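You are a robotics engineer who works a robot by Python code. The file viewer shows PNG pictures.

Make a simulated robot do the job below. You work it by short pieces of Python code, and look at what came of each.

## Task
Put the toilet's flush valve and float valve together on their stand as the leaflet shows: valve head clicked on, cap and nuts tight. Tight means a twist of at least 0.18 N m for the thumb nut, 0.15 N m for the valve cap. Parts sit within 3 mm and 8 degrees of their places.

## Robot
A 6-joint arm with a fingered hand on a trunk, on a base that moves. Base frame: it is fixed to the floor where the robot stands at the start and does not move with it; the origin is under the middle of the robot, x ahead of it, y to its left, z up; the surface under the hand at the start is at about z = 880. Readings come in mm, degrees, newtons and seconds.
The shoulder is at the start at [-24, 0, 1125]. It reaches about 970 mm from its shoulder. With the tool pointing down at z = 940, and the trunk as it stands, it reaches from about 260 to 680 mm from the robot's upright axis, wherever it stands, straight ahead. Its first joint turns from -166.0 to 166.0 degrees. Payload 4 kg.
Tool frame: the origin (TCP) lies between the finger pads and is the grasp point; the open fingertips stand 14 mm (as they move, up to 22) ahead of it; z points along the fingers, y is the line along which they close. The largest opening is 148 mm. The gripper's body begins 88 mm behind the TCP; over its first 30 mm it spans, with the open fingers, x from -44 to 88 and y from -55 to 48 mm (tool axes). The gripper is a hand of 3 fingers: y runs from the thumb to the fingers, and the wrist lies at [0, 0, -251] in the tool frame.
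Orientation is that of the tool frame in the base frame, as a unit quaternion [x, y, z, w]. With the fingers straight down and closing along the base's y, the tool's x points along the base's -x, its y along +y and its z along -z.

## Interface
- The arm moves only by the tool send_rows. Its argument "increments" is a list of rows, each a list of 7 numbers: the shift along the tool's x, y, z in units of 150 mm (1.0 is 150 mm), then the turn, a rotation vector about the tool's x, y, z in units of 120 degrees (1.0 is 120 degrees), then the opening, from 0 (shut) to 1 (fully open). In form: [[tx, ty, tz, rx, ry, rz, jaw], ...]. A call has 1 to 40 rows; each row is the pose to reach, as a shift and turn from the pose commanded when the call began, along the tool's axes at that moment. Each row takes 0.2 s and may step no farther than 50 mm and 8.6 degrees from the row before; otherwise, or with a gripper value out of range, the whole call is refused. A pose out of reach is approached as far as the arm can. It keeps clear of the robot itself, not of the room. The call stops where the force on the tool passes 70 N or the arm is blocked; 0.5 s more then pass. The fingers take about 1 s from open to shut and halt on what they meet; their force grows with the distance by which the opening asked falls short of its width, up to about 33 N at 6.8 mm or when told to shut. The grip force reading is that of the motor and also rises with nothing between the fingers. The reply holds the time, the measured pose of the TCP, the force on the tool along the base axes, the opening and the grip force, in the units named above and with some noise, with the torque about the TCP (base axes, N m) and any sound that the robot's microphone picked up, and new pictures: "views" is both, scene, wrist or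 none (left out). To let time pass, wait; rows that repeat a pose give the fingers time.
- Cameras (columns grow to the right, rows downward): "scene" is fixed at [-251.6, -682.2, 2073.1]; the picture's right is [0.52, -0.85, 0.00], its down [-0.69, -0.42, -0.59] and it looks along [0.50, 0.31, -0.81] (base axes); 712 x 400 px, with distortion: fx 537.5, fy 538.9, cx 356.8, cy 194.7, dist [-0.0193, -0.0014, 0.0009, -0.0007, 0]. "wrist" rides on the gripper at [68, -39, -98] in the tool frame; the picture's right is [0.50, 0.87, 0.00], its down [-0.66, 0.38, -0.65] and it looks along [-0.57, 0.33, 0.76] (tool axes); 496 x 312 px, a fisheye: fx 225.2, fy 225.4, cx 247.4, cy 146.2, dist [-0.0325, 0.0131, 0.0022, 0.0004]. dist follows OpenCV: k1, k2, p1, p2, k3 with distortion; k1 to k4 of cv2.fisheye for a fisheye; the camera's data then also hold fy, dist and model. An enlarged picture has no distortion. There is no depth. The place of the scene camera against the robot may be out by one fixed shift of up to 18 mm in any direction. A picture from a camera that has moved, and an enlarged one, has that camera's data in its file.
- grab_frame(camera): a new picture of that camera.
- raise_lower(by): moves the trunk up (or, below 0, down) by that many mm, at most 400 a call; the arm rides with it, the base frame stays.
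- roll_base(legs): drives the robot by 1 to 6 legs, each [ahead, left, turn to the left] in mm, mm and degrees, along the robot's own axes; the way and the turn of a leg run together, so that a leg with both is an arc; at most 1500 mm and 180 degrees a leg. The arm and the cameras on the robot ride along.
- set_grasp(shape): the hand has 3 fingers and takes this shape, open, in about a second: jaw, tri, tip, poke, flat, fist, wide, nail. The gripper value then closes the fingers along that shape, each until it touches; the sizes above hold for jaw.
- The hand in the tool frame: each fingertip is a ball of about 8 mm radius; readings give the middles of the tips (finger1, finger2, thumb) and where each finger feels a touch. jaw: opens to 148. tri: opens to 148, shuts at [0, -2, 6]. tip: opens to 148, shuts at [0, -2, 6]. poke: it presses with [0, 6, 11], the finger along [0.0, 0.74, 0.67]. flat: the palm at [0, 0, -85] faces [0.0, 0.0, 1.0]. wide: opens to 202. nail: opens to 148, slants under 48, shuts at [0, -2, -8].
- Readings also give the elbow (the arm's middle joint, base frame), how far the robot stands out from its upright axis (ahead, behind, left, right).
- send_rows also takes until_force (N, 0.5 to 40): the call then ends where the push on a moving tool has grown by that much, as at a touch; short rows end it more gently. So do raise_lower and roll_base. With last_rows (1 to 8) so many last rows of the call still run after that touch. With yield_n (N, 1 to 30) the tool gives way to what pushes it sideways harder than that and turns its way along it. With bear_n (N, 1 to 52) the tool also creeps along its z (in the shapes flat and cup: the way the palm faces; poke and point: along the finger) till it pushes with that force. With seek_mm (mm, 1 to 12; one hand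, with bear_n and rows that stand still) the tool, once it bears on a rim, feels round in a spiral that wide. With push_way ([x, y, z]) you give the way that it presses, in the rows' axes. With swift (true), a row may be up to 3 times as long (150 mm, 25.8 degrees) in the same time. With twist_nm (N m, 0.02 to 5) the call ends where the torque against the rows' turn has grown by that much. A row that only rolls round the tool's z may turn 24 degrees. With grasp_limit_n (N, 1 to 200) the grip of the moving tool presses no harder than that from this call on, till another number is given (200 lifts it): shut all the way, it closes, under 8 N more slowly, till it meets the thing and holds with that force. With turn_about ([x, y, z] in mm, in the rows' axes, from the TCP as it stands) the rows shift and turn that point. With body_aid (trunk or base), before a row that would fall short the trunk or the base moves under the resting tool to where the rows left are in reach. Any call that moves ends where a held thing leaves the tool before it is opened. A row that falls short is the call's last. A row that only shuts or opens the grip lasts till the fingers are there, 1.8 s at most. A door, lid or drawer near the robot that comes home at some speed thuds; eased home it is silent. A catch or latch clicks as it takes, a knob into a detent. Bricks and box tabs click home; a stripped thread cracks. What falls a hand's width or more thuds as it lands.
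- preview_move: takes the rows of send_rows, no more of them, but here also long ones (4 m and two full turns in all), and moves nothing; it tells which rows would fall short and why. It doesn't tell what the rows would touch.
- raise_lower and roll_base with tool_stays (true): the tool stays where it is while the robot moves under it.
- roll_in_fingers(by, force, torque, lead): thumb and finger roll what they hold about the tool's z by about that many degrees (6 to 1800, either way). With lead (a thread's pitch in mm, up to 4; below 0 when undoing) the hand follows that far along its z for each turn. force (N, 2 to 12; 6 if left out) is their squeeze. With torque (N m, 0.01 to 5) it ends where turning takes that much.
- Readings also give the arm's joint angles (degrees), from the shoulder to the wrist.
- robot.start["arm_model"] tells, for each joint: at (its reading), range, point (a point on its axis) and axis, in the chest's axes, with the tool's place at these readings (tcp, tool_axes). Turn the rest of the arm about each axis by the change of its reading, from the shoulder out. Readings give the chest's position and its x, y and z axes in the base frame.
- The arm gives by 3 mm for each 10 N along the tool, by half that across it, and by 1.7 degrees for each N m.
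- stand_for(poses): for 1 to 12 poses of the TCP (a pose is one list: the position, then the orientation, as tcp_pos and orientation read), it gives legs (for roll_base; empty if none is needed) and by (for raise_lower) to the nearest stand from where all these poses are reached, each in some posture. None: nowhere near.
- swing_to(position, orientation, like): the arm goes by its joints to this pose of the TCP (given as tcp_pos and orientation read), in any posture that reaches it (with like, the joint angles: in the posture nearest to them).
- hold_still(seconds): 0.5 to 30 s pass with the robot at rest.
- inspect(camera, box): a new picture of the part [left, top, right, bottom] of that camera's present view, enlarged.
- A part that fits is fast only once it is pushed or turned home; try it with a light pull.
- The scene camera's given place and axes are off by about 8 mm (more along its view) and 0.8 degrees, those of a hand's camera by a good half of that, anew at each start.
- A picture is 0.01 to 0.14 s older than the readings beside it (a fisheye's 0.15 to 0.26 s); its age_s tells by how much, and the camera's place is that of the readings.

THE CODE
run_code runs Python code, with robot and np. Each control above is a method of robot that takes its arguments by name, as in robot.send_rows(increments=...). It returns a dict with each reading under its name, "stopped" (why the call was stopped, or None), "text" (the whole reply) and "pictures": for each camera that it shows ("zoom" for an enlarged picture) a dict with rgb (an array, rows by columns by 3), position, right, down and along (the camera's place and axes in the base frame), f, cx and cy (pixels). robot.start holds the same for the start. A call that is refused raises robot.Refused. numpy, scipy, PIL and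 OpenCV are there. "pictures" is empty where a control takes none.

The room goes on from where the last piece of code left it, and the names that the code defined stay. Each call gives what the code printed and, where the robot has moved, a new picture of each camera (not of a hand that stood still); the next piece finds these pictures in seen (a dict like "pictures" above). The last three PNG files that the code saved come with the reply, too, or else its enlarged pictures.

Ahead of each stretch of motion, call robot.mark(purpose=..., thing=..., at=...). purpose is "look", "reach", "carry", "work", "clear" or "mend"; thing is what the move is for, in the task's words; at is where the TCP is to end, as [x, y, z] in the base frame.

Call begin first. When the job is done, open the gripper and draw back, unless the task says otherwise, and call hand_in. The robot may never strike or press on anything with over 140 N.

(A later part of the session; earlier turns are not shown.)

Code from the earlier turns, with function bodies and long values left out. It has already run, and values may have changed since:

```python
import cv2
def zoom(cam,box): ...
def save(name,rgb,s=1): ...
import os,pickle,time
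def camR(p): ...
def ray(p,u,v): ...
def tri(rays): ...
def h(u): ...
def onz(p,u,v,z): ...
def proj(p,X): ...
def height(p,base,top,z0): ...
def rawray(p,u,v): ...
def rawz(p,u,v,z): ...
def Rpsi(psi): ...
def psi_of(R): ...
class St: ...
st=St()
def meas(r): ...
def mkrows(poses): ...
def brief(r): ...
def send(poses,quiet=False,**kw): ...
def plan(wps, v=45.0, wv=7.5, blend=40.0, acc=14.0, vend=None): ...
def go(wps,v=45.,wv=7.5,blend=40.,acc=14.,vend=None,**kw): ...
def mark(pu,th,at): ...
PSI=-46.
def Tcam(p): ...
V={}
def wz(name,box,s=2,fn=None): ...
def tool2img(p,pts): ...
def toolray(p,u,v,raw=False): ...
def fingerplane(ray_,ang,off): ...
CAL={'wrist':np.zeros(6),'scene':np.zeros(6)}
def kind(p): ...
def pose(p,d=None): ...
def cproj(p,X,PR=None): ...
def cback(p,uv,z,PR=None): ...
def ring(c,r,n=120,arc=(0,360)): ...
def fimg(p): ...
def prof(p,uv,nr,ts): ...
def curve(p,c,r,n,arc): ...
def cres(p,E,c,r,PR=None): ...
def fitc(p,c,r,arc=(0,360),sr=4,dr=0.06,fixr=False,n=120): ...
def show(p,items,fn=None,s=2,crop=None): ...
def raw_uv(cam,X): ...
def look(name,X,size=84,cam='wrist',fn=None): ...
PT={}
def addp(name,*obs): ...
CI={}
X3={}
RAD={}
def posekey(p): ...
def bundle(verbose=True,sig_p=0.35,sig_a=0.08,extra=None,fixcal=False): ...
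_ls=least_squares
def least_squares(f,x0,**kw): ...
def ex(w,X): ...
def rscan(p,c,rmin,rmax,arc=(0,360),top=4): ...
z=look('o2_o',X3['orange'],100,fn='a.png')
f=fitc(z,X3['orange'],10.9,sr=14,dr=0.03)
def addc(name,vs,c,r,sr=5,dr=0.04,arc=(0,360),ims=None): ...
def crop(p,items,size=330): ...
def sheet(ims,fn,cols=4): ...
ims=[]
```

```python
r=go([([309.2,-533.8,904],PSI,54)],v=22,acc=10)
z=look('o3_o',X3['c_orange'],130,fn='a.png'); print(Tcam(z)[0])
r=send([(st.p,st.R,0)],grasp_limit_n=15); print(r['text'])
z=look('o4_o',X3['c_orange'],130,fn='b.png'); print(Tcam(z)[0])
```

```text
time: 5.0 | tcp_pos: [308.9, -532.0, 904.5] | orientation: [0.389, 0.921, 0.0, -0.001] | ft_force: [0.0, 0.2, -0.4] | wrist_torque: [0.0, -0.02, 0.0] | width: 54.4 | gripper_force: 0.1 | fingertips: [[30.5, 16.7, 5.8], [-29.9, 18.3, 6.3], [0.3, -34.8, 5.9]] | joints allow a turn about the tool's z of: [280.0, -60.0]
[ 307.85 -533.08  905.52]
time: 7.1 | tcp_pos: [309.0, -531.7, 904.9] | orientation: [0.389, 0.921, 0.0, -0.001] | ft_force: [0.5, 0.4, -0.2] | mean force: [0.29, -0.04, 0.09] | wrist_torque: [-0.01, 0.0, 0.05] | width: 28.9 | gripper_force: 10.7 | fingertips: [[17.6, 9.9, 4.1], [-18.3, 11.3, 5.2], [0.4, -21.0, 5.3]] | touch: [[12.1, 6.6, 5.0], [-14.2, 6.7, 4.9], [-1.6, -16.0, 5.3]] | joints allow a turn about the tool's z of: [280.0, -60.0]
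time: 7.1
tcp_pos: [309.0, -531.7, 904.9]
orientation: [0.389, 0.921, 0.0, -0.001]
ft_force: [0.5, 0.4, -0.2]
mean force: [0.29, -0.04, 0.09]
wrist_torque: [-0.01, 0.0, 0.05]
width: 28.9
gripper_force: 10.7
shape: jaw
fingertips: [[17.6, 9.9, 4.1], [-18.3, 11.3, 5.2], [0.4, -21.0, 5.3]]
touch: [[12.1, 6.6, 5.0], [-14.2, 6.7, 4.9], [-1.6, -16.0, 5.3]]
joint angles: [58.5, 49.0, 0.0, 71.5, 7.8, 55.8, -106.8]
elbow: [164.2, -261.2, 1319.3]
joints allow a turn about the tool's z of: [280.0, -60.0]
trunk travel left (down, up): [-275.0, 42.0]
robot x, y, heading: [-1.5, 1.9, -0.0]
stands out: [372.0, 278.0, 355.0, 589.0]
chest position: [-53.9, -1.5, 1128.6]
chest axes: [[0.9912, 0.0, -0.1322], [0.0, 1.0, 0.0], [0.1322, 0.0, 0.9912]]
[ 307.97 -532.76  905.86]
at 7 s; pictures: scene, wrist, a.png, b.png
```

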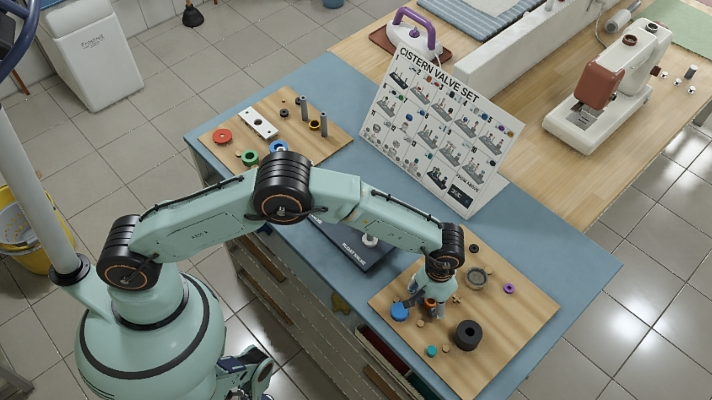

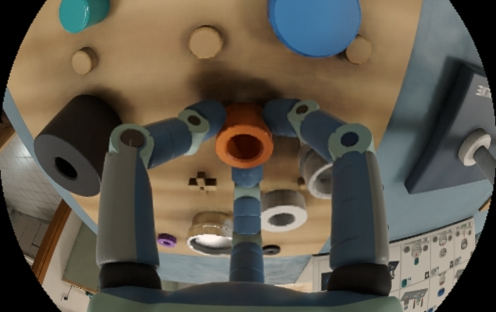

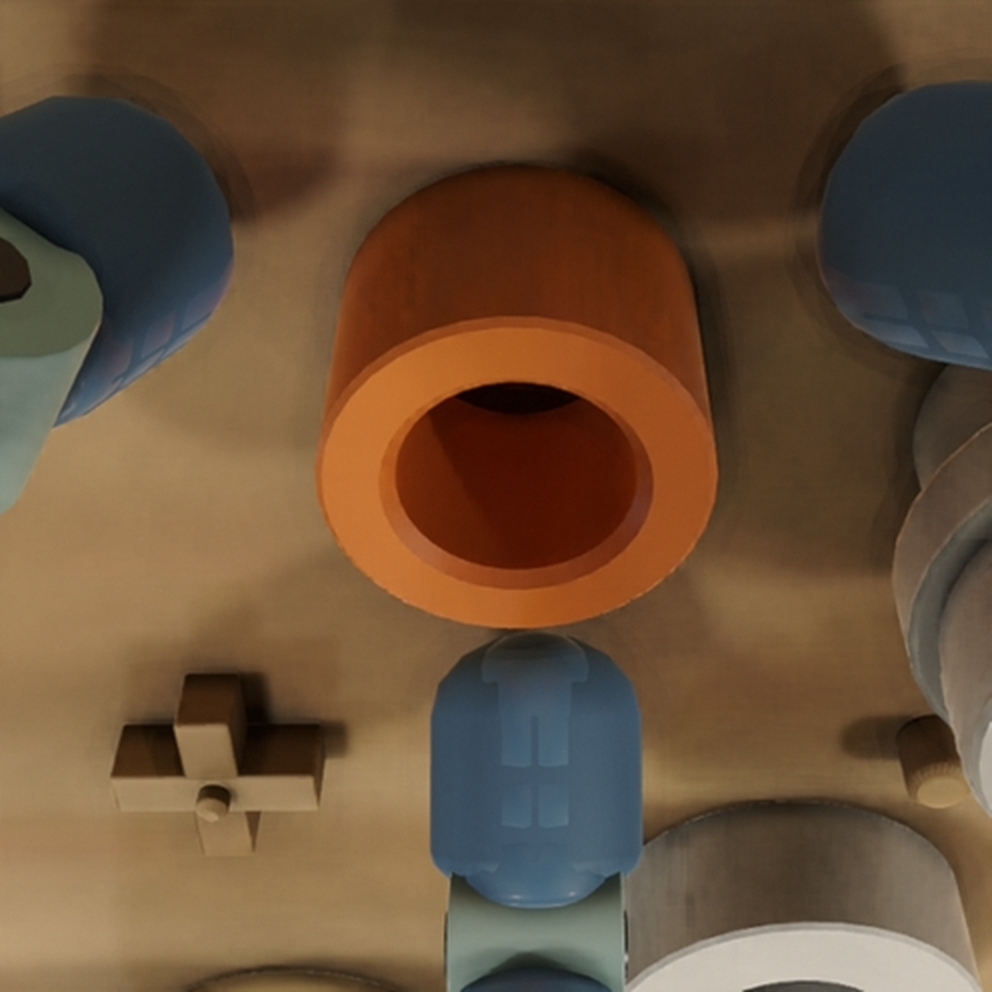

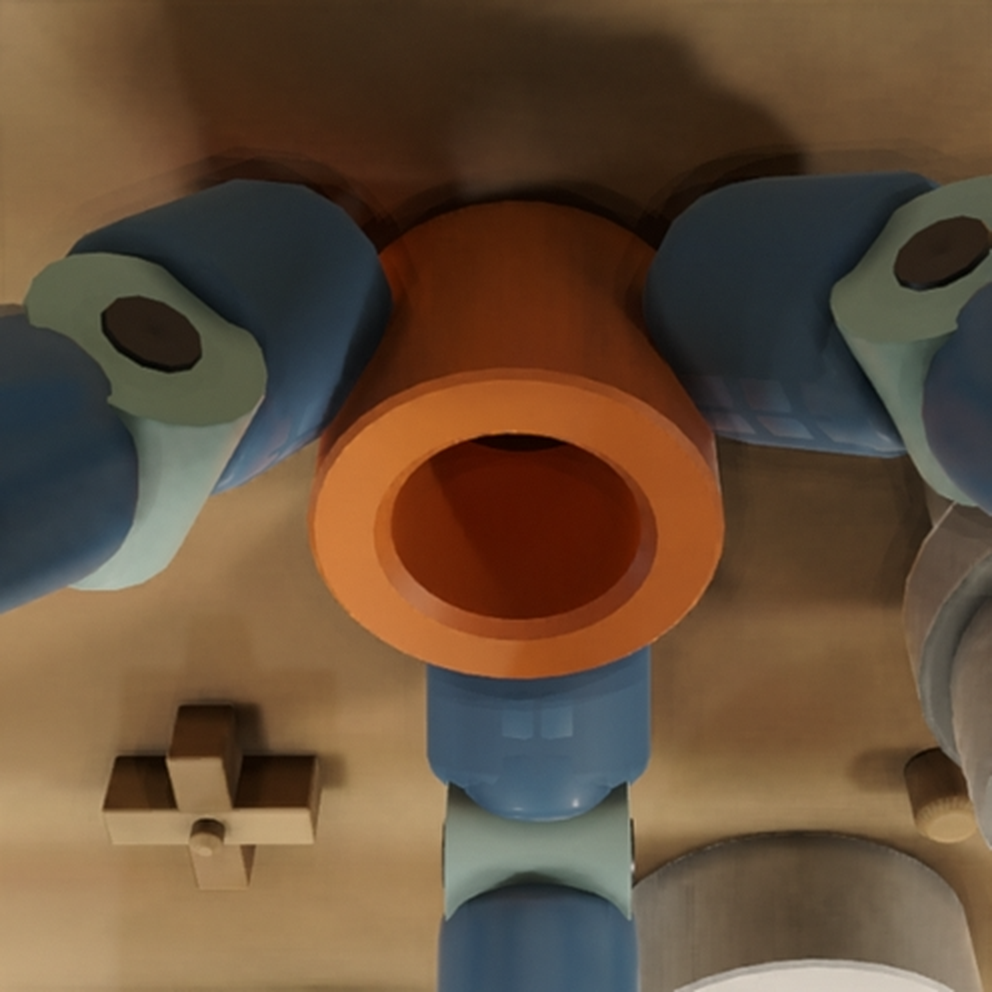

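```python
wz('o4_c',[170,160,320,270]); wz('o4_f',[20,80,150,210])
mark('carry','orange sleeve',[381,-322,930])
r=go([([309.2,-533.8,985],PSI,0),([345,-430,1068],PSI,0),([380,-322,1072],PSI,0)])
z=wz('p1_a',[185,50,310,175],fn='a.png'); print(Tcam(z)[0])
look('p1_p',X3['pipe'],84,fn='b.png'); look('p1_s',X3['peg'],130,fn='c.png')
```

```text
time: 9.6 | tcp_pos: [380.2, -321.2, 1072.8] | orientation: [0.39, 0.921, 0.0, 0.0] | ft_force: [-0.5, 0.6, 1.1] | wrist_torque: [-0.01, -0.01, 0.0] | width: 28.9 | gripper_force: 14.7 | fingertips: [[16.6, 8.6, 5.0], [-17.7, 10.4, 4.6], [0.4, -21.0, 5.3]] | touch: [[12.1, 6.6, 4.7], [-14.5, 6.7, 4.8], [-1.1, -15.6, 5.2]] | joints allow a turn about the tool's z of: [260.0, -80.0]
[ 380.35 -321.62 1072.26]
at 10 s; pictures: scene, wrist, a.png, b.png, c.png
```

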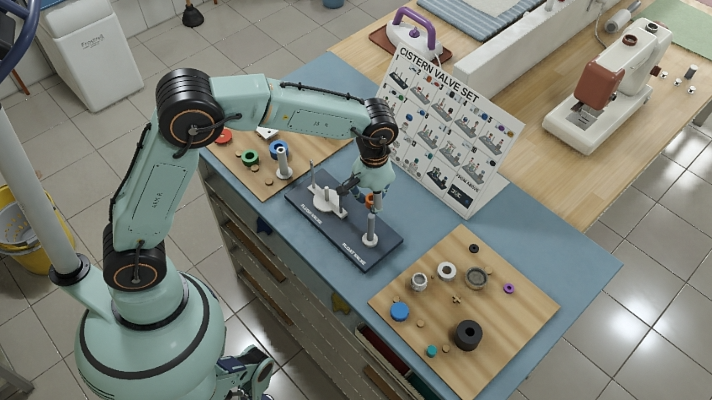

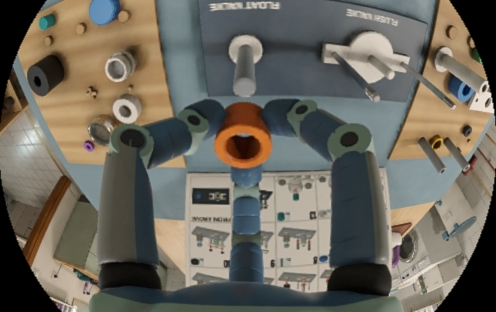

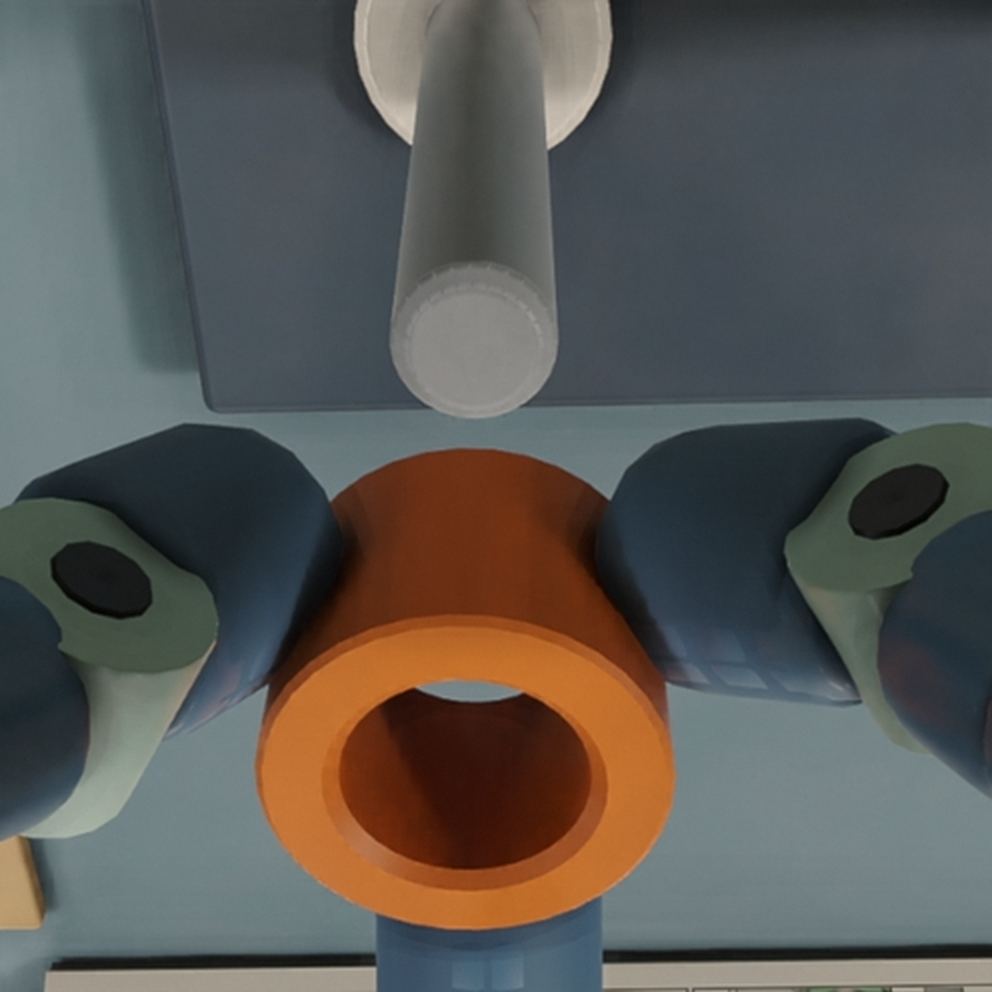

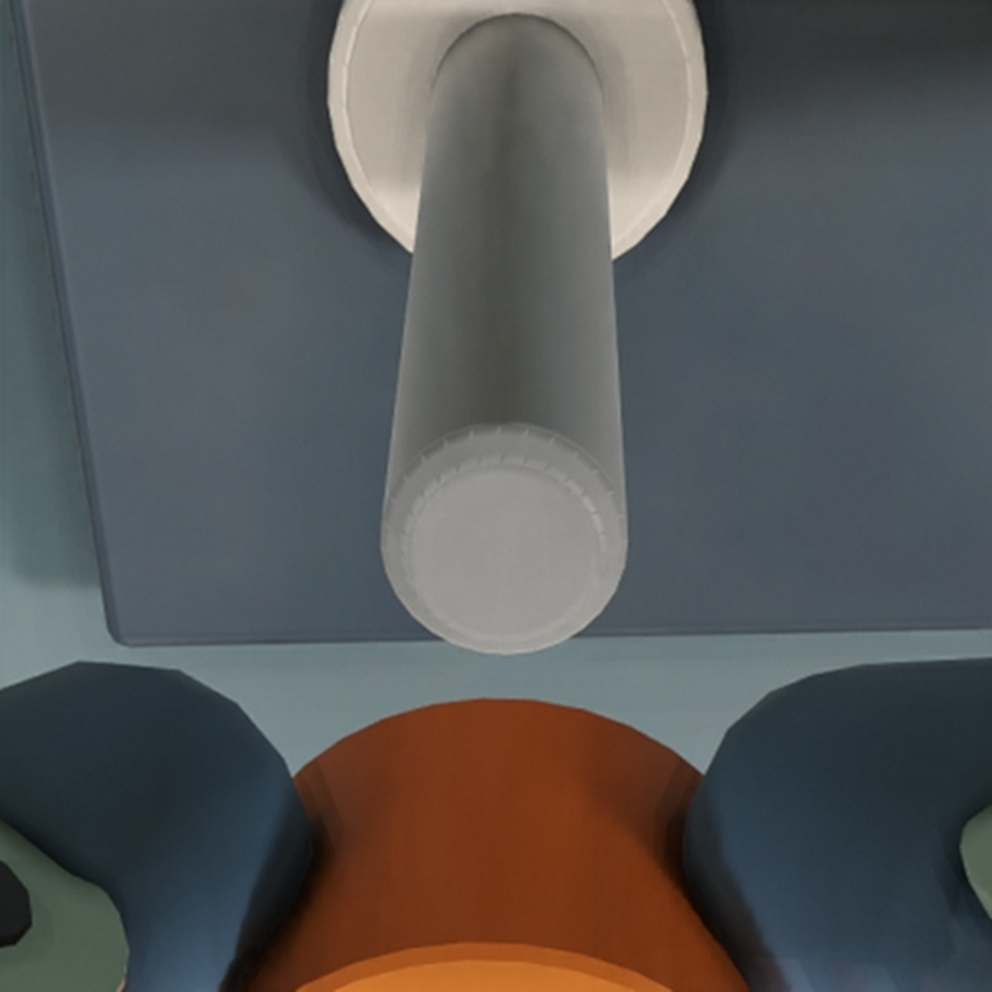

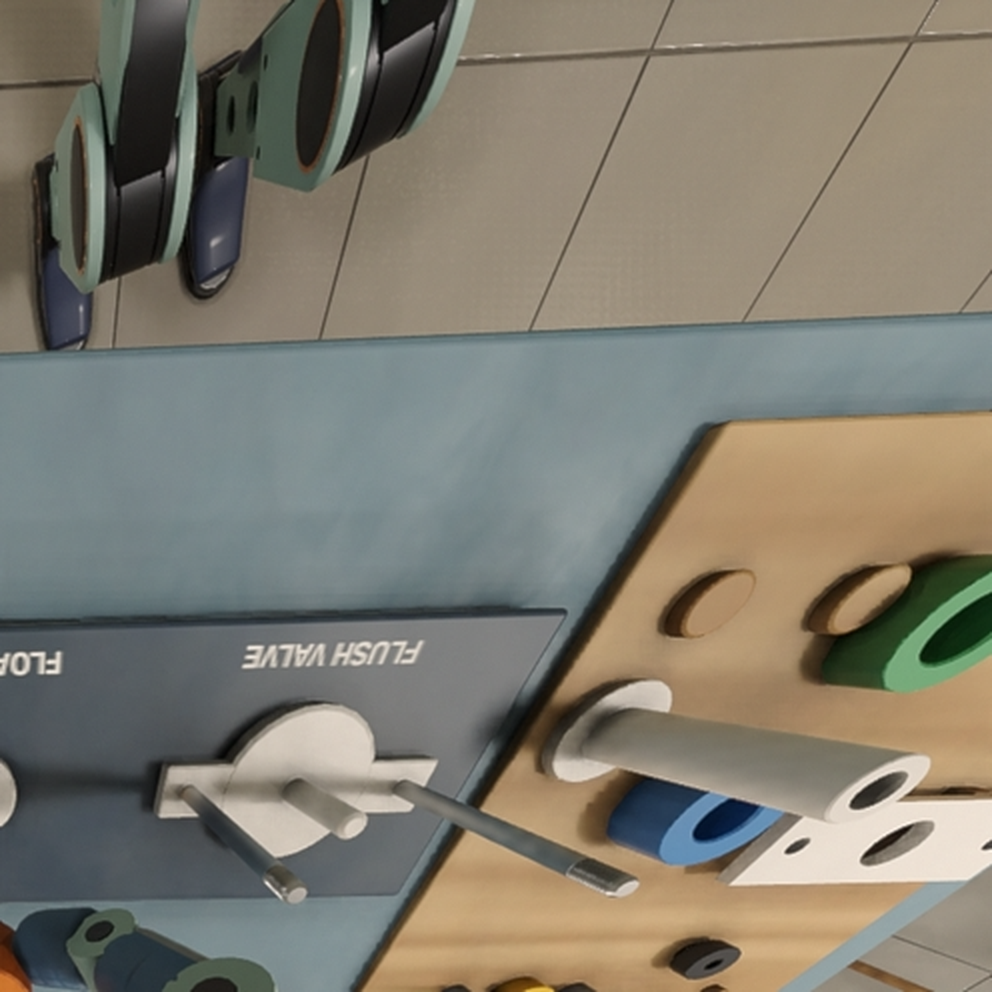

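```python
wz('p1_b',[205,15,288,98],fn='a.png'); wz('p1_c',[315,25,398,108],fn='b.png'); wz('p1_d',[85,45,168,128],fn='c.png')
```

```text
at 10 s; pictures: a.png, b.png, c.png
```

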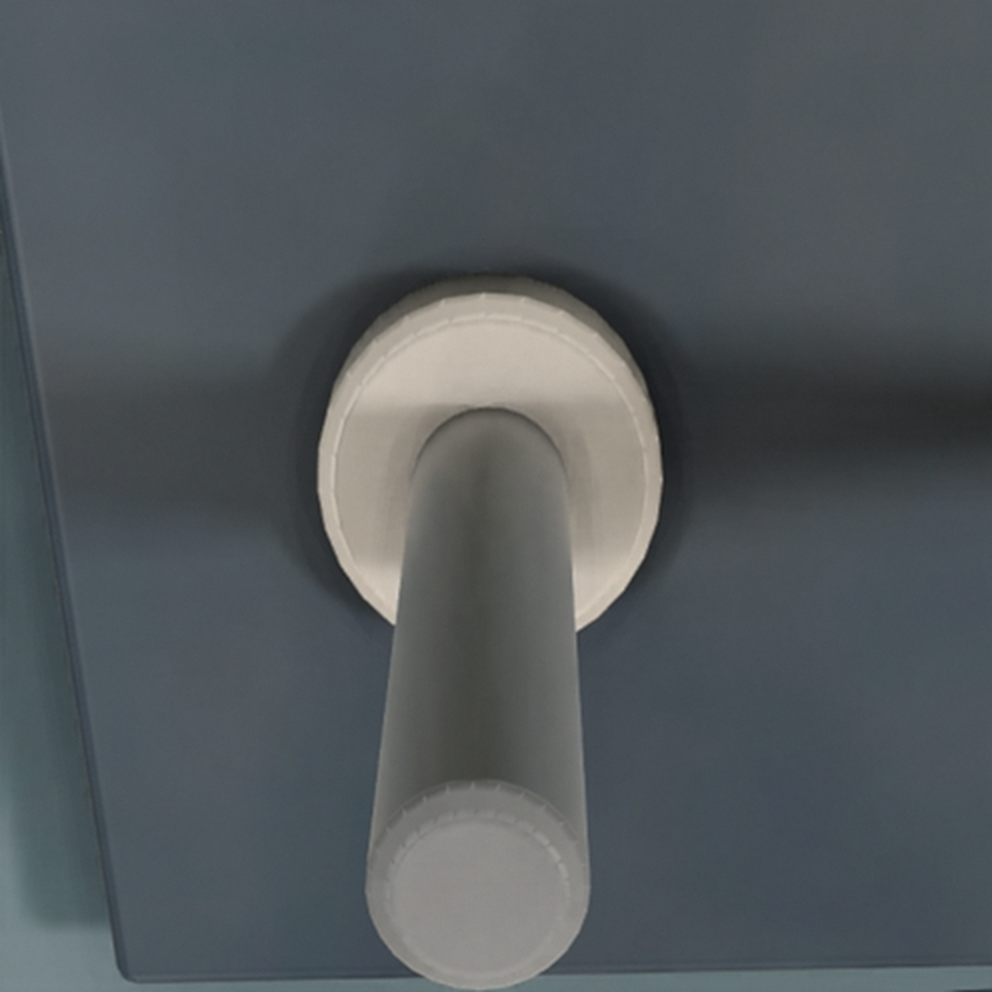

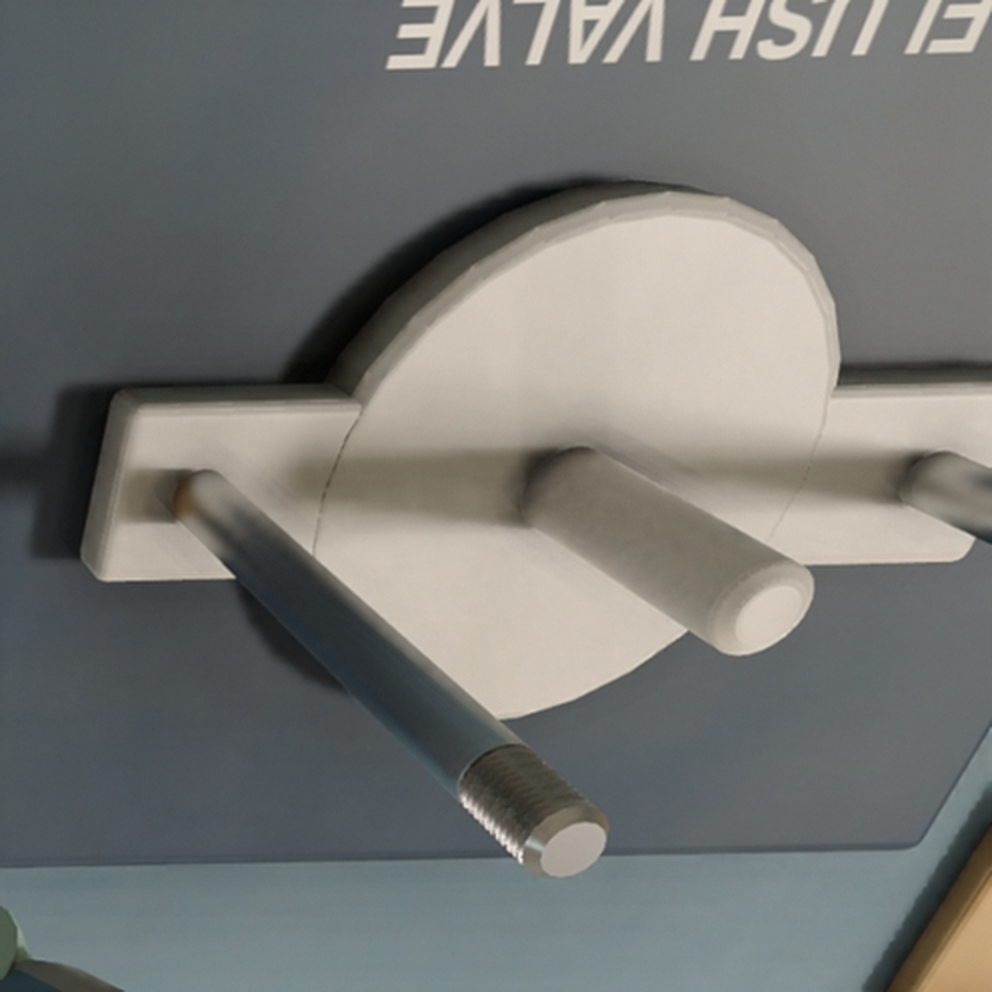

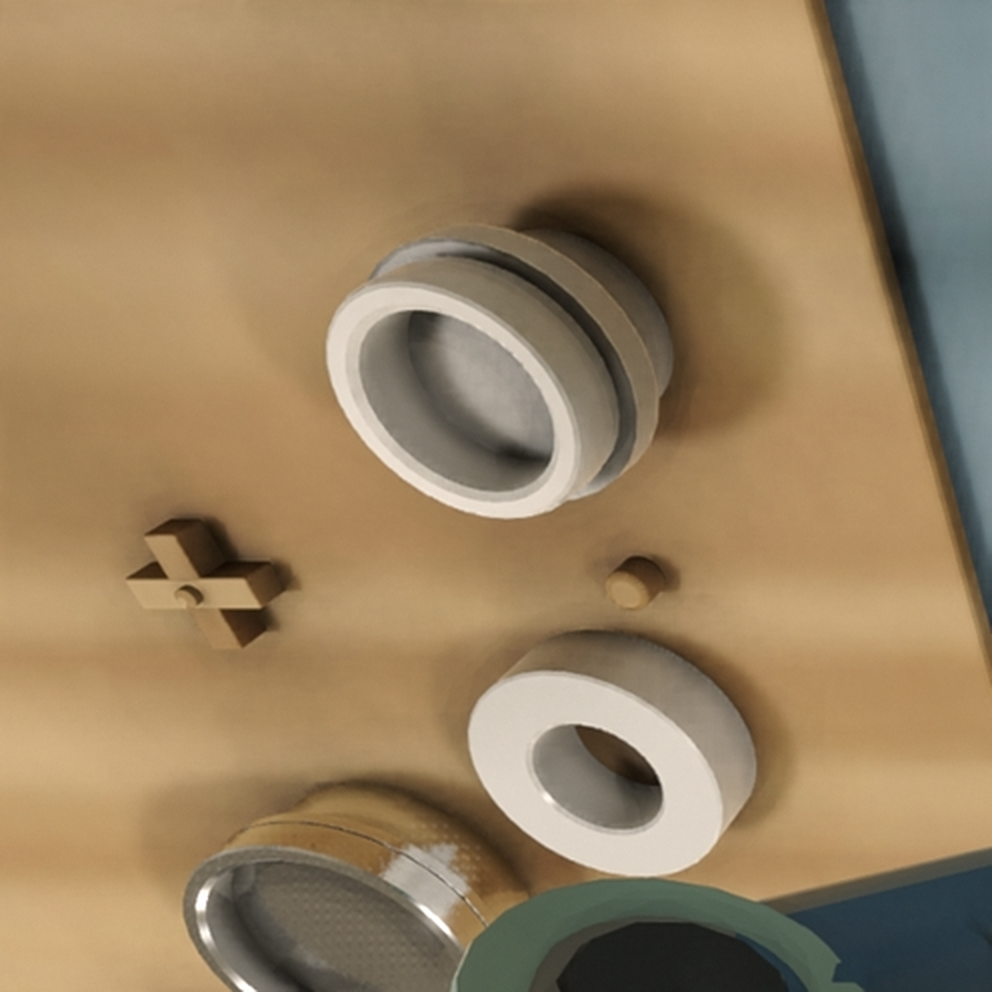

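```python
addp('peg',('p1_c',768,617)); addp('studR',('p1_c',574,849)); addp('studL',('p1_s',626,886),('W0_a',751,898),('W0_b',339,417))
addp('c3',('p1_p',119,641)); addp('c1',('p1_s',566,610)); addp('c2',('p1_c',920,846))
addp('cross',('p1_d',186,597),('o3_o',211,804))
addp('tube',('p1_s',878,789)); addp('bridge',('p1_s',897,849)); addp('bh1',('p1_s',797,846)); addp('nut1',('p1_s',714,962))
ims=[]
def seed(v,u,w,z): return cback(V[v],[h(u),h(w)],z)[0]
PT.pop('pipe')
for v,u,w in [('S_stand',901,367),('W0_a',188,368),('p1_p',505,540),('o1_d',626,912)]:
    addc('c_pipe',[v],seed(v,u,w,1007),9.0,sr=2,dr=.03,ims=ims)
addc('c_wring',['p1_d'],seed('p1_d',596,779,897.5),11.8,sr=2,dr=.02,ims=ims)
addc('c_orange',['o3_o'],seed('o3_o',517,485,905.5),10.8,sr=3,dr=.02,ims=ims)
CI['c_orange']=[q for q in CI['c_orange'] if q[0]!='S_r1']
CI.pop('c_head')
for v,u,w in [('S_r1',647,272),('o1_a',655,568),('p1_d',453,401)]:
    addc('c_head',[v],seed(v,u,w,920),17.6,sr=2,dr=.03,ims=ims)
X3['c_head']=seed('o1_a',655,568,920); RAD['c_head']=17.6
sheet(ims,'a.png')
bundle(extra=ex,sig_p=1.0)
```

```text
c_pipe S_stand [ 381.75 -321.89 1007.  ] r 8.97 n 114 rms 0.24
c_pipe W0_a [ 381.85 -322.19 1007.  ] r 8.99 n 109 rms 0.30
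c_pipe p1_p [ 382.18 -322.99 1007.  ] r 9.17 n 102 rms 0.33
c_pipe o1_d [ 383.41 -321.37 1007.  ] r 9.07 n 98 rms 0.38
c_wring p1_d [ 410.18 -529.29  897.5 ] r 11.77 n 120 rms 0.20
c_orange o3_o [ 311.43 -534.51  905.5 ] r 10.81 n 96 rms 0.21
c_head S_r1 [ 339.31 -487.46  920.  ] r 17.62 n 99 rms 0.24
c_head o1_a [ 339.64 -488.46  920.  ] r 17.82 n 86 rms 0.26
c_head p1_d [ 340.06 -487.69  920.  ] r 17.64 n 115 rms 0.24
wrist [ 2.44  0.14  0.69 -0.27 -0.1   0.19] [1.5  2.19 2.44 0.1  0.15 0.16]
scene [-10.44  -2.39  -7.27   0.66  -0.08  -0.88] [3.16 3.39 4.17 0.13 0.16 0.16]
peg [ 424.76 -160.07  956.74] [1.99 1.94 3.19] [[-0.1, -0.9], [-0.1, 2.0], [0.4, 2.1], [-0.9, -1.7]]
studR [ 410.23 -214.33 1019.85] [2.05 1.91 3.35] [[0.0, -0.2], [0.1, -0.1], [-0.1, -0.0]]
c4 [ 300.28 -356.92  891.23] [1.7  1.66 3.28] [[-0.6, 0.3], [-0.2, 0.6]]
c3 [ 434.82 -391.87  890.97] [1.93 1.84 3.24] [[-0.4, -0.5], [0.1, 0.6], [-0.4, -0.1]]
c1 [382.15 -46.19 891.05] [2.1  2.14 3.28] [[-0.1, 1.0], [0.1, 0.1], [0.5, 0.8]]
c2 [516.62 -80.67 891.01] [2.39 2.33 3.3 ] [[-0.2, 0.2], [-0.8, 0.6], [0.1, -0.2]]
cap [ 252.46 -482.2   899.38] [1.62 1.59 3.16] [[-0.7, 1.0], [-0.3, -0.6], [1.7, 2.5]]
chrome [ 425.87 -600.66  909.28] [2.05 2.   3.16] [[-0.8, -0.0], [0.1, 1.0], [-0.9, 0.2]]
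purple [ 452.35 -678.84  890.03] [2.23 2.2  3.19] [[-0.1, 0.0], [-0.1, 0.3], [-0.1, -0.0]]
dia [ 511.31 -558.23  886.44] [2.26 2.13 3.26] [[-0.0, 0.5], [0.3, 0.1], [0.1, 0.5]]
cross [ 358.52 -583.47  890.25] [1.88 1.87 3.14] [[0.3, 0.3], [-0.9, 0.1], [0.3, -0.8], [-0.5, -0.1], [0.3, 0.2], [0.6, 0.4]]
trayc [ 237.04 -402.9   879.61] [1.6  1.59 3.39] [[0.1, 0.1], [0.2, 0.1]]
tube [447.03   2.38 985.78] [2.29 2.32 3.23] [[-0.4, 0.6], [-0.4, 0.2], [0.2, 0.7]]
green [433.15 113.65 904.91] [2.72 2.87 3.82] [[-0.0, 0.5], [0.0, 0.8]]
bridge [555.17 181.6  898.91] [3.01 3.12 3.51] [[0.3, -0.5], [-0.7, 0.2], [0.1, -2.1]]
bh1 [541.31 128.52 898.09] [2.88 2.95 3.52] [[0.1, -0.1], [0.1, -0.4], [0.3, 0.3]]
bh2 [569.76 236.34 898.22] [3.21 3.34 3.56] [[-0.2, -0.1], [-0.3, -0.2]]
nut1 [634.59 143.17 896.2 ] [3.28 3.32 3.69] [[-0.2, 0.1], [0.3, -0.4], [-0.3, 1.5]]
sp1 [654.24  77.97 972.81] [3.61 3.41 4.08] [[-0.0, 0.0], [-0.1, 0.0]]
studL [ 438.72 -105.71 1018.56] [2.18 2.28 3.33] [[-0.1, 0.4], [0.1, -0.5], [0.2, 0.2]]
c_orange [ 313.07 -534.84  904.46] r 11.00 [1.74 1.71 3.14] [0.21, 0.23, 0.24]
c_wring [ 409.32 -528.9   898.13] r 11.81 [1.9  1.86 3.12] [0.22, 0.22, 0.25, 0.18, 0.22]
c_float [ 280.66 -646.53  927.4 ] r 10.97 [1.83 1.84 3.09] [0.67, 0.57]
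c_pipe [ 381.29 -322.02 1007.83] r 9.09 [1.71 1.66 3.03] [0.32, 0.39, 0.37, 0.44]
c_head [ 339.25 -486.9   920.75] r 17.65 [1.72 1.69 3.09] [0.31, 0.26, 0.26]
[ 231.6 -513.3 1148.8] [ 0.76 -1.    1.4  -0.06  0.16  0.  ]
[ 232.5 -511.7 1003.7] [-0.56  0.72  0.4  -0.02  0.02 -0.02]
[ 234.  -514.3 1047.7] [-0.59  0.54 -1.7  -0.   -0.03  0.01]
[ 289.8 -286.6 1290.1] [ 0.15 -0.07 -0.48 -0.06 -0.04  0.05]
[ 305.  -300.1 1170.4] [ 0.51 -0.17  0.45  0.13 -0.13 -0.03]
at 10 s; pictures: a.png
```

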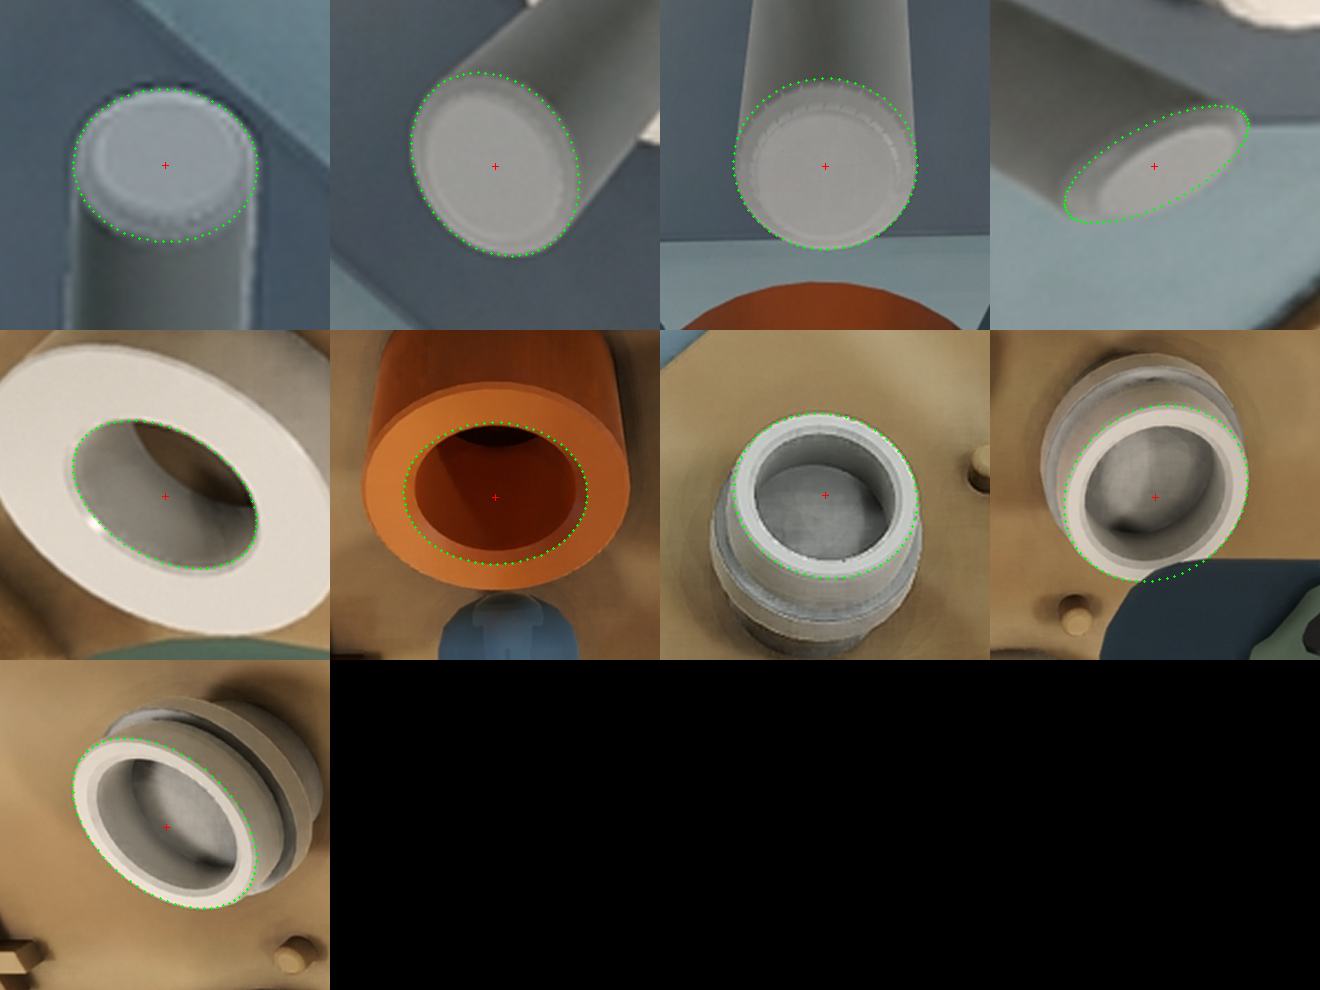

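```python
def fit3(p,c,r,sr=5,dr=0.05,arc=(0,360)):
    f=fitc(p,c,r,sr=sr,dr=dr,arc=arc)
    if f is None: return None
    o=pose(p)[0]; f['c']=o+(f['c']-o)*r/f['r']; f['r']=r; return f
def pr(n,f): print(n,f['c'],'r %.2f n %d rms %.2f'%(f['r'],f['n'],f['rms']))
def intool(p,X):
    t,R=Tcam(p); return (np.array(X)-t)@R
p=V['p1_a']
fo=fit3(p,seed('p1_a',465,772,1072),11.0); pr('orange',fo); print(intool(p,fo['c']))
fp=fit3(V['p1_p'],X3['c_pipe'],9.09); pr('pipe',fp)
fp=fitc(V['p1_p'],X3['c_pipe'],9.09); pr('pipe z fixed',fp)
print(rscan(p,fo['c'],8,18))
# bottom edge of the sleeve
for hh in (23,24,25,26,27):
    fb=fitc(p,fo['c']-[0,0,hh],16.0,arc=(124,204),sr=2,dr=0,fixr=True); pr(hh,fb)
f3=fit3(V['o3_o'],seed('o3_o',517,485,905.5),11.0); print(intool(V['o3_o'],f3['c']))
for hh in (23,24,25,26,27):
    fb=fitc(V['o3_o'],f3['c']-[0,0,hh],16.0,arc=(114,214),sr=2,dr=0,fixr=True); print(hh,fb['c']-f3['c'],fb['n'])
f4=fit3(V['o4_o'],seed('o4_o',516,525,905.5),11.0); print(intool(V['o4_o'],f4['c']))
show(p,[fo,(fo['c']-[0,0,25],16),(fo['c']-[0,0,1],16),(np.r_[fo['c'][:2],1007.8],9.09)],'a.png')
```

```text
orange [ 395.08 -326.35 1063.7 ] r 11.00 n 116 rms 0.32
[-13.66   7.29   8.53]
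pipe [ 381.17 -322.09 1009.03] r 9.09 n 100 rms 0.33
pipe z fixed [ 381.73 -322.28 1007.83] r 9.16 n 101 rms 0.34
[(9.05, 4.1), (11.0, 25.0), (13.65, 5.3), (16.6, 4.1)]
Traceback (most recent call last):
  File "code25", line 16, in <module>
    fb=fitc(p,fo['c']-[0,0,hh],16.0,arc=(124,204),sr=2,dr=0,fixr=True); pr(hh,fb)
                                                                        ~~^^^^^^^
  File "code25", line 6, in pr
    def pr(n,f): print(n,f['c'],'r %.2f n %d rms %.2f'%(f['r'],f['n'],f['rms']))
                         ~^^^^^
TypeError: 'NoneType' object is not subscriptable
at 10 s; pictures: none, as the robot has not moved
```

```python
print({k:v for k,v in p.items() if k not in('rgb','_f')})
c=seed('p1_a',465,772,1072); print(c,intool(p,c),rscan(p,c,7,18))
c3=seed('o3_o',517,485,905.5); print(c3,intool(V['o3_o'],c3),rscan(V['o3_o'],c3,7,18))
c4=seed('o4_o',516,525,905.5); print(c4,intool(V['o4_o'],c4),rscan(V['o4_o'],c4,7,18))
for k in ('o3_o','o4_o'): print({a:b for a,b in V[k].items() if a in('f','cx','cy')})
show(p,[fo,(c,11)],'a.png')
```

```text
{'position': array([ 305. , -300.1, 1170.4]), 'right': array([ 0.27,  0.96, -0.  ]), 'down': array([ 0.73, -0.21,  0.65]), 'along': array([ 0.63, -0.18, -0.76]), 'f': 807.5, 'cx': 247.4, 'cy': 385.0, 'age_s': 0.23}
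[ 387.4  -323.88 1072.  ] [-6.54  3.48  0.24] [(9.65, 11.1), (10.65, 11.3), (15.65, 6.9), (17.9, 10.1)]
[ 311.01 -533.59  905.5 ] [-2.57  1.91  0.02] [(9.25, 14.3), (9.75, 12.6), (11.15, 7.4), (15.9, 20.6)]
[ 315.42 -534.64  905.5 ] [-6.54  4.03  0.35] [(9.75, 11.9), (10.4, 13.7), (15.7, 6.7), (17.6, 10.2)]
{'f': 802.2, 'cx': 269.8, 'cy': 260.7}
{'f': 802.2, 'cx': 269.8, 'cy': 260.7}
at 10 s; pictures: a.png
```

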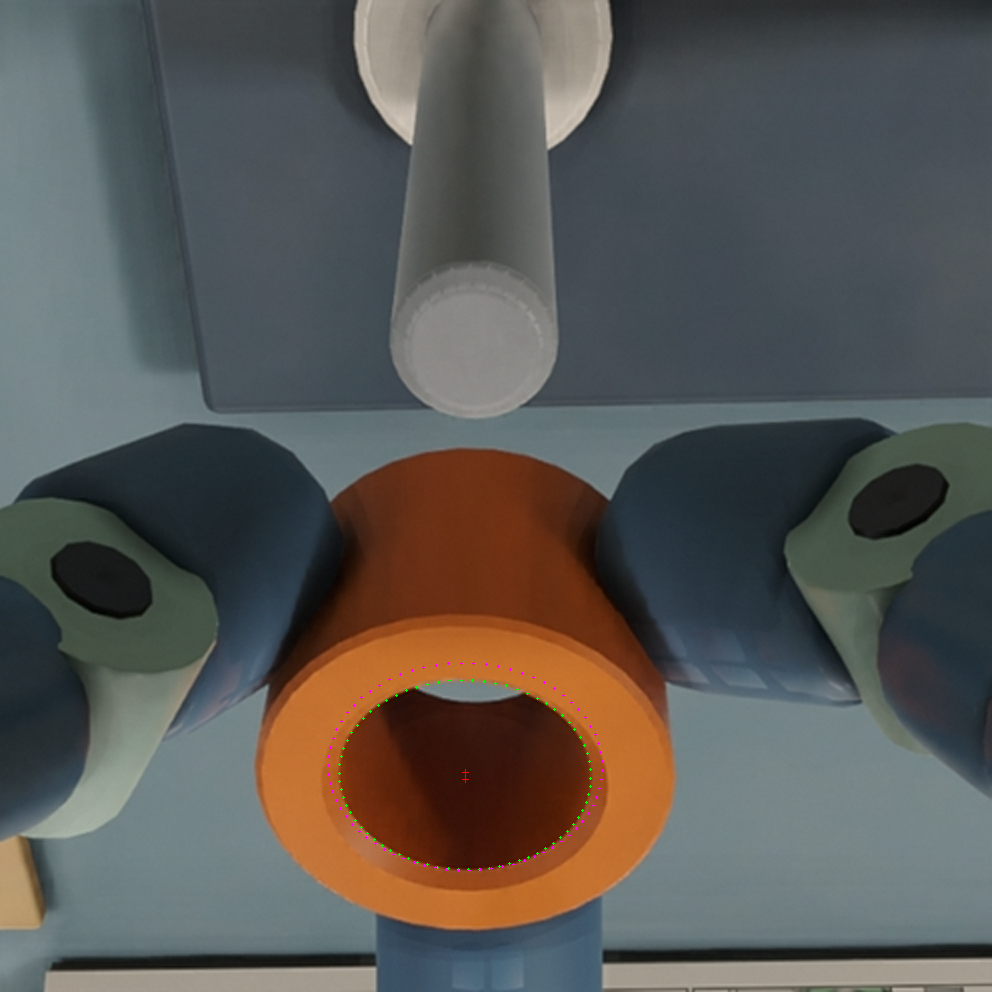

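```python
time.sleep(0.5)
z=wz('p1_b2',[205,15,288,98]); print(z['position'],z['age_s'])
a=V['p1_b']['rgb'].mean(2).astype(np.float32); b=z['rgb'].mean(2).astype(np.float32)
print(cv2.phaseCorrelate(a,b))
r=robot.hold_still(seconds=0.5); brief(r)
z=wz('p1_b3',[205,15,288,98]); print(z['position'],z['age_s']); b=z['rgb'].mean(2).astype(np.float32)
print(cv2.phaseCorrelate(a,b))
save('a.png',np.hstack([V['p1_b']['rgb'],V['p1_b2']['rgb'],z['rgb']]))
```

```text
[ 305.  -300.1 1170.4] 0.23
((0.004974136013345287, -0.0030919252400565256), 0.95163089453125)
time: 10.1 | tcp_pos: [380.7, -321.4, 1072.4] | orientation: [0.389, 0.921, 0.0, -0.001] | ft_force: [-0.1, 0.7, -0.3] | mean force: [-0.16, -0.09, -0.15] | wrist_torque: [-0.01, -0.04, -0.01] | width: 28.5 | gripper_force: 15.3 | fingertips: [[16.6, 8.6, 5.0], [-17.7, 10.4, 4.6], [0.4, -21.0, 5.3]] | touch: [[12.4, 7.5, 5.2], [-13.2, 6.7, 4.9], [-0.3, -15.4, 4.4]]
[ 305.5 -300.5 1170. ] 0.238
((-7.2114113787199585, 2.34830366939093), 0.9531630966796875)
at 10 s; pictures: scene, wrist, a.png
```

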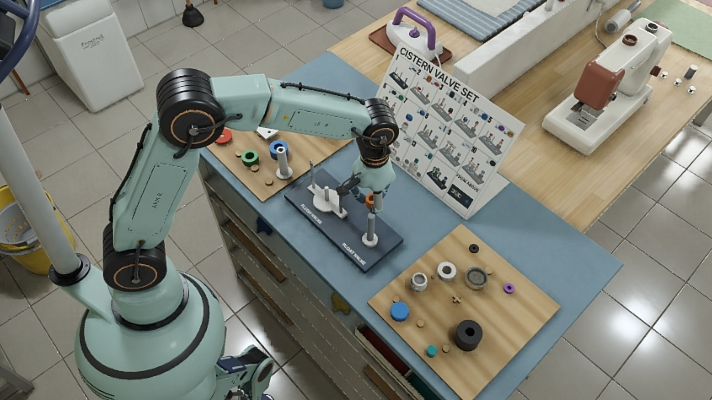

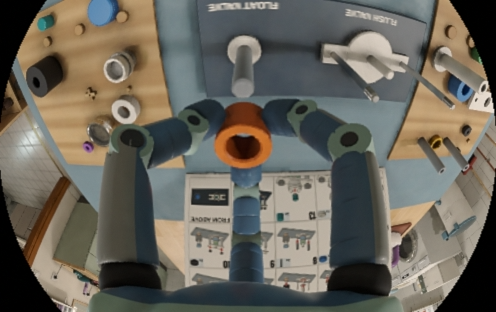

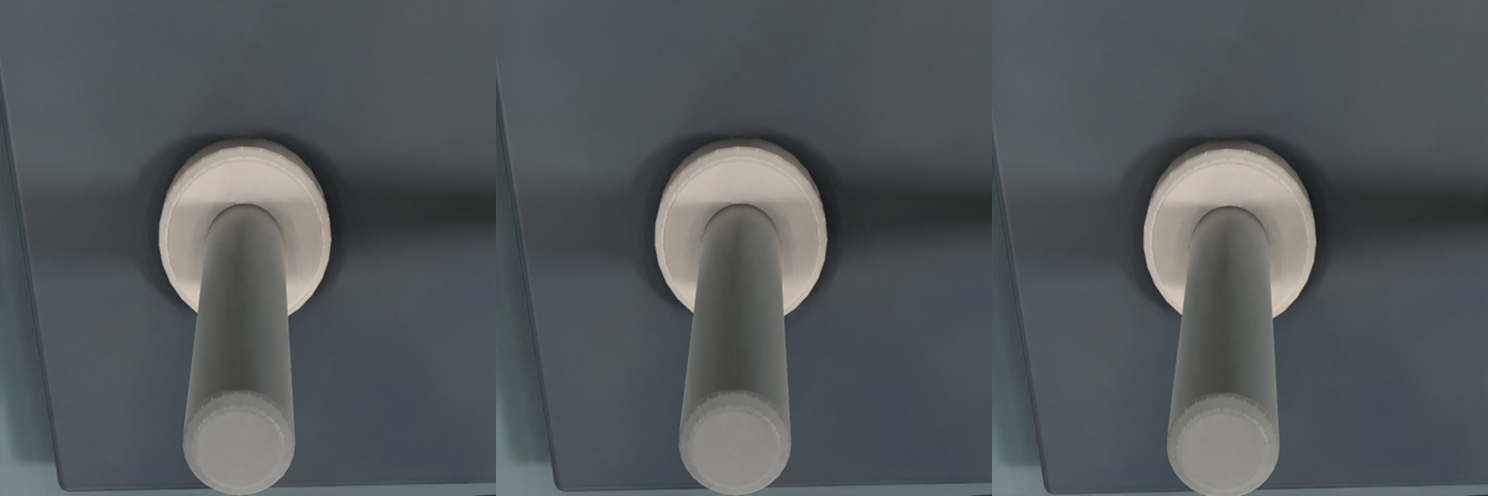

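```python
wz('p2_a',[185,50,310,175]); wz('p2_p',[203,35,286,118]); wz('p2_c',[315,25,398,108]); wz('p2_d',[85,45,168,128]); look('p2_s',X3['peg'],130); wz('p2_e',[20,0,140,120])
LOOSE={posekey(V[k]) for k in ['o1_a','o2_o','o3_o','p1_a']}
def bundle(verbose=True,sig_p=0.6,sig_a=0.06,extra=None):
    pn=list(PT); cn=list(CI)
    for k in pn:
        if k not in X3:
            X3[k]=tri([(pose(V[v])[0],(lambda d:d/np.linalg.norm(d))(cback(V[v],uv,0)[0]-pose(V[v])[0])) for v,uv in PT[k]])[0]
    vs={v for k in pn for v,_ in PT[k]}|{v for k in cn for v,_ in CI[k]}
    keys=sorted({posekey(V[v]) for v in vs if kind(V[v])=='wrist'})
    SG=np.array([[4]*3+[.25]*3 if k in LOOSE else [sig_p]*3+[sig_a]*3 for k in keys])
    x0=np.r_[CAL['wrist'],CAL['scene'],np.zeros(6*len(keys)),np.ravel([X3[k] for k in pn]),np.ravel([np.r_[X3[k],RAD[k]] for k in cn])]
    o1=12+6*len(keys); o2=o1+3*len(pn); R0={v:camR(V[v]) for v in vs}; KI={v:keys.index(posekey(V[v])) for v in vs if kind(V[v])=='wrist'}
    def res(x,det=False):
        PR={}
        for v in vs:
            d=x[:6]+x[12+6*KI[v]:][:6] if v in KI else x[6:12]
            PR[v]=(V[v]['position']+R0[v]@d[:3],R0[v]@cv2.Rodrigues(np.radians(d[3:]))[0])
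        out=[x[:6]/[3,3,3,.3,.3,.3],x[6:12]/[12,12,12,.6,.6,.6],(x[12:o1].reshape(-1,6)/SG).ravel()]; dd={}
        for i,k in enumerate(pn):
            for v,uv in PT[k]:
                e=(cproj(V[v],x[o1+3*i:o1+3*i+3],PR[v])[0]-uv); out.append(e/0.8); dd[k,v]=e
        for i,k in enumerate(cn):
            q=x[o2+4*i:o2+4*i+4]
            for v,E in CI[k]:
                e=cres(V[v],E,q[:3],q[3],PR[v]); out.append(e/0.35*np.sqrt(6/len(E))); dd[k,v]=np.sqrt(np.mean(e**2))
        if extra: out.append(extra(x[:6],{k:x[o1+3*i:o1+3*i+3] for i,k in enumerate(pn)}|{k:x[o2+4*i:o2+4*i+4] for i,k in enumerate(cn)}))
        return dd if det else np.concatenate(out)
    s=_ls(res,x0,method='lm',max_nfev=3000); x=s.x
    cov=np.linalg.pinv(s.jac.T@s.jac); sd=np.sqrt(np.diag(cov))
    CAL['wrist']=x[:6].copy(); CAL['scene']=x[6:12].copy()
    print('wrist',x[:6],sd[:6]); print('scene',x[6:12],sd[6:12])
    dd=res(x,True)
    for i,k in enumerate(pn):
        X3[k]=x[o1+3*i:o1+3*i+3].copy()
        if verbose: print(k,X3[k],[round(float(np.linalg.norm(dd[k,v])),1) for v,_ in PT[k]])
    for i,k in enumerate(cn):
        X3[k]=x[o2+4*i:o2+4*i+3].copy(); RAD[k]=x[o2+4*i+3]
        if verbose: print(k,X3[k],'r %.2f'%RAD[k],[round(float(dd[k,v]),2) for v,_ in CI[k]])
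    if verbose: 
        for i,k in enumerate(keys): print(np.array(k),x[12+6*i:18+6*i],'loose' if k in LOOSE else '')
def track(a,b,uv,w=22,sr=25):
    A=V[a]['rgb'].astype(np.float32); B=V[b]['rgb'].astype(np.float32)
    g=cproj(V[b],cback(V[a],uv,900))[0]
    T=cv2.getRectSubPix(A,(2*w+1,2*w+1),tuple(map(float,uv))); S=cv2.getRectSubPix(B,(2*(w+sr)+1,)*2,tuple(map(float,g)))
    M=cv2.matchTemplate(S,T,cv2.TM_CCOEFF_NORMED); M=cv2.resize(M,None,fx=5,fy=5,interpolation=cv2.INTER_CUBIC); j,i=np.unravel_index(M.argmax(),M.shape)
    return g+np.array([(i+.5)/5-.5-sr,(j+.5)/5-.5-sr]),M.max()
for k in PT:
    for v,uv in list(PT[k]):
        if v in('p1_c','p1_d','p1_s'):
            q,m=track(v,'p2'+v[2:],uv,w=10); print(k,v,q-uv,round(float(m),2))
            if m>0.9: PT[k].append(('p2'+v[2:],q))
addp('cross',('o4_o',205,838))
ims=[]
addc('c_pipe',['p2_p'],X3['c_pipe'],9.09,sr=12,dr=.02,ims=ims)
addc('c_wring',['p2_d','o4_c','p2_e'],X3['c_wring'],11.8,sr=12,dr=.02,ims=ims)
addc('c_head',['p2_d','p2_e'],X3['c_head'],17.65,sr=12,dr=.02,ims=ims)
CI.pop('c_float')
for v in ['S_r3','o1_b','o4_f','p2_e']: addc('c_float',[v],X3['c_float'],28.7,sr=10 if v[0]!='S' else 3,dr=.02,ims=ims)
RAD['c_float']=28.7
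sheet(ims,'a.png')
```

```text
peg p1_c [-5.34  0.26] 1.0
studR p1_c [-4.45  0.37] 1.0
c1 p1_s [-2.06 -0.59] 1.0
c2 p1_c [-5.41  0.26] 1.0
cross p1_d [-7.41  3.24] 0.99
tube p1_s [-3.41 -0.85] 1.0
bridge p1_s [-3.93 -0.9 ] 1.0
bh1 p1_s [-2.48 -1.27] 1.0
nut1 p1_s [-1.79 -1.55] 1.0
studL p1_s [-1.54 -1.05] 1.0
c_pipe p2_p [ 382.26 -323.69 1007.83] r 9.19 n 97 rms 0.36
c_wring p2_d [ 410.98 -531.61  898.13] r 11.86 n 120 rms 0.19
c_wring o4_c [ 417.27 -528.59  898.13] r 12.23 n 101 rms 0.32
c_wring p2_e [ 410.64 -531.83  898.13] r 11.55 n 120 rms 0.17
c_head p2_d [ 340.45 -489.45  920.75] r 17.74 n 112 rms 0.24
c_head p2_e [ 340.27 -489.94  920.75] r 17.52 n 115 rms 0.21
c_float S_r3 [ 280.36 -646.57  927.4 ] r 28.82 n 101 rms 0.36
c_float o1_b [ 280.13 -648.77  927.4 ] r 28.96 n 83 rms 0.31
c_float o4_f [ 282.81 -652.54  927.4 ] r 30.16 n 106 rms 0.22
c_float p2_e [ 282.21 -647.5   927.4 ] r 28.90 n 112 rms 0.29
at 10 s; pictures: a.png
```

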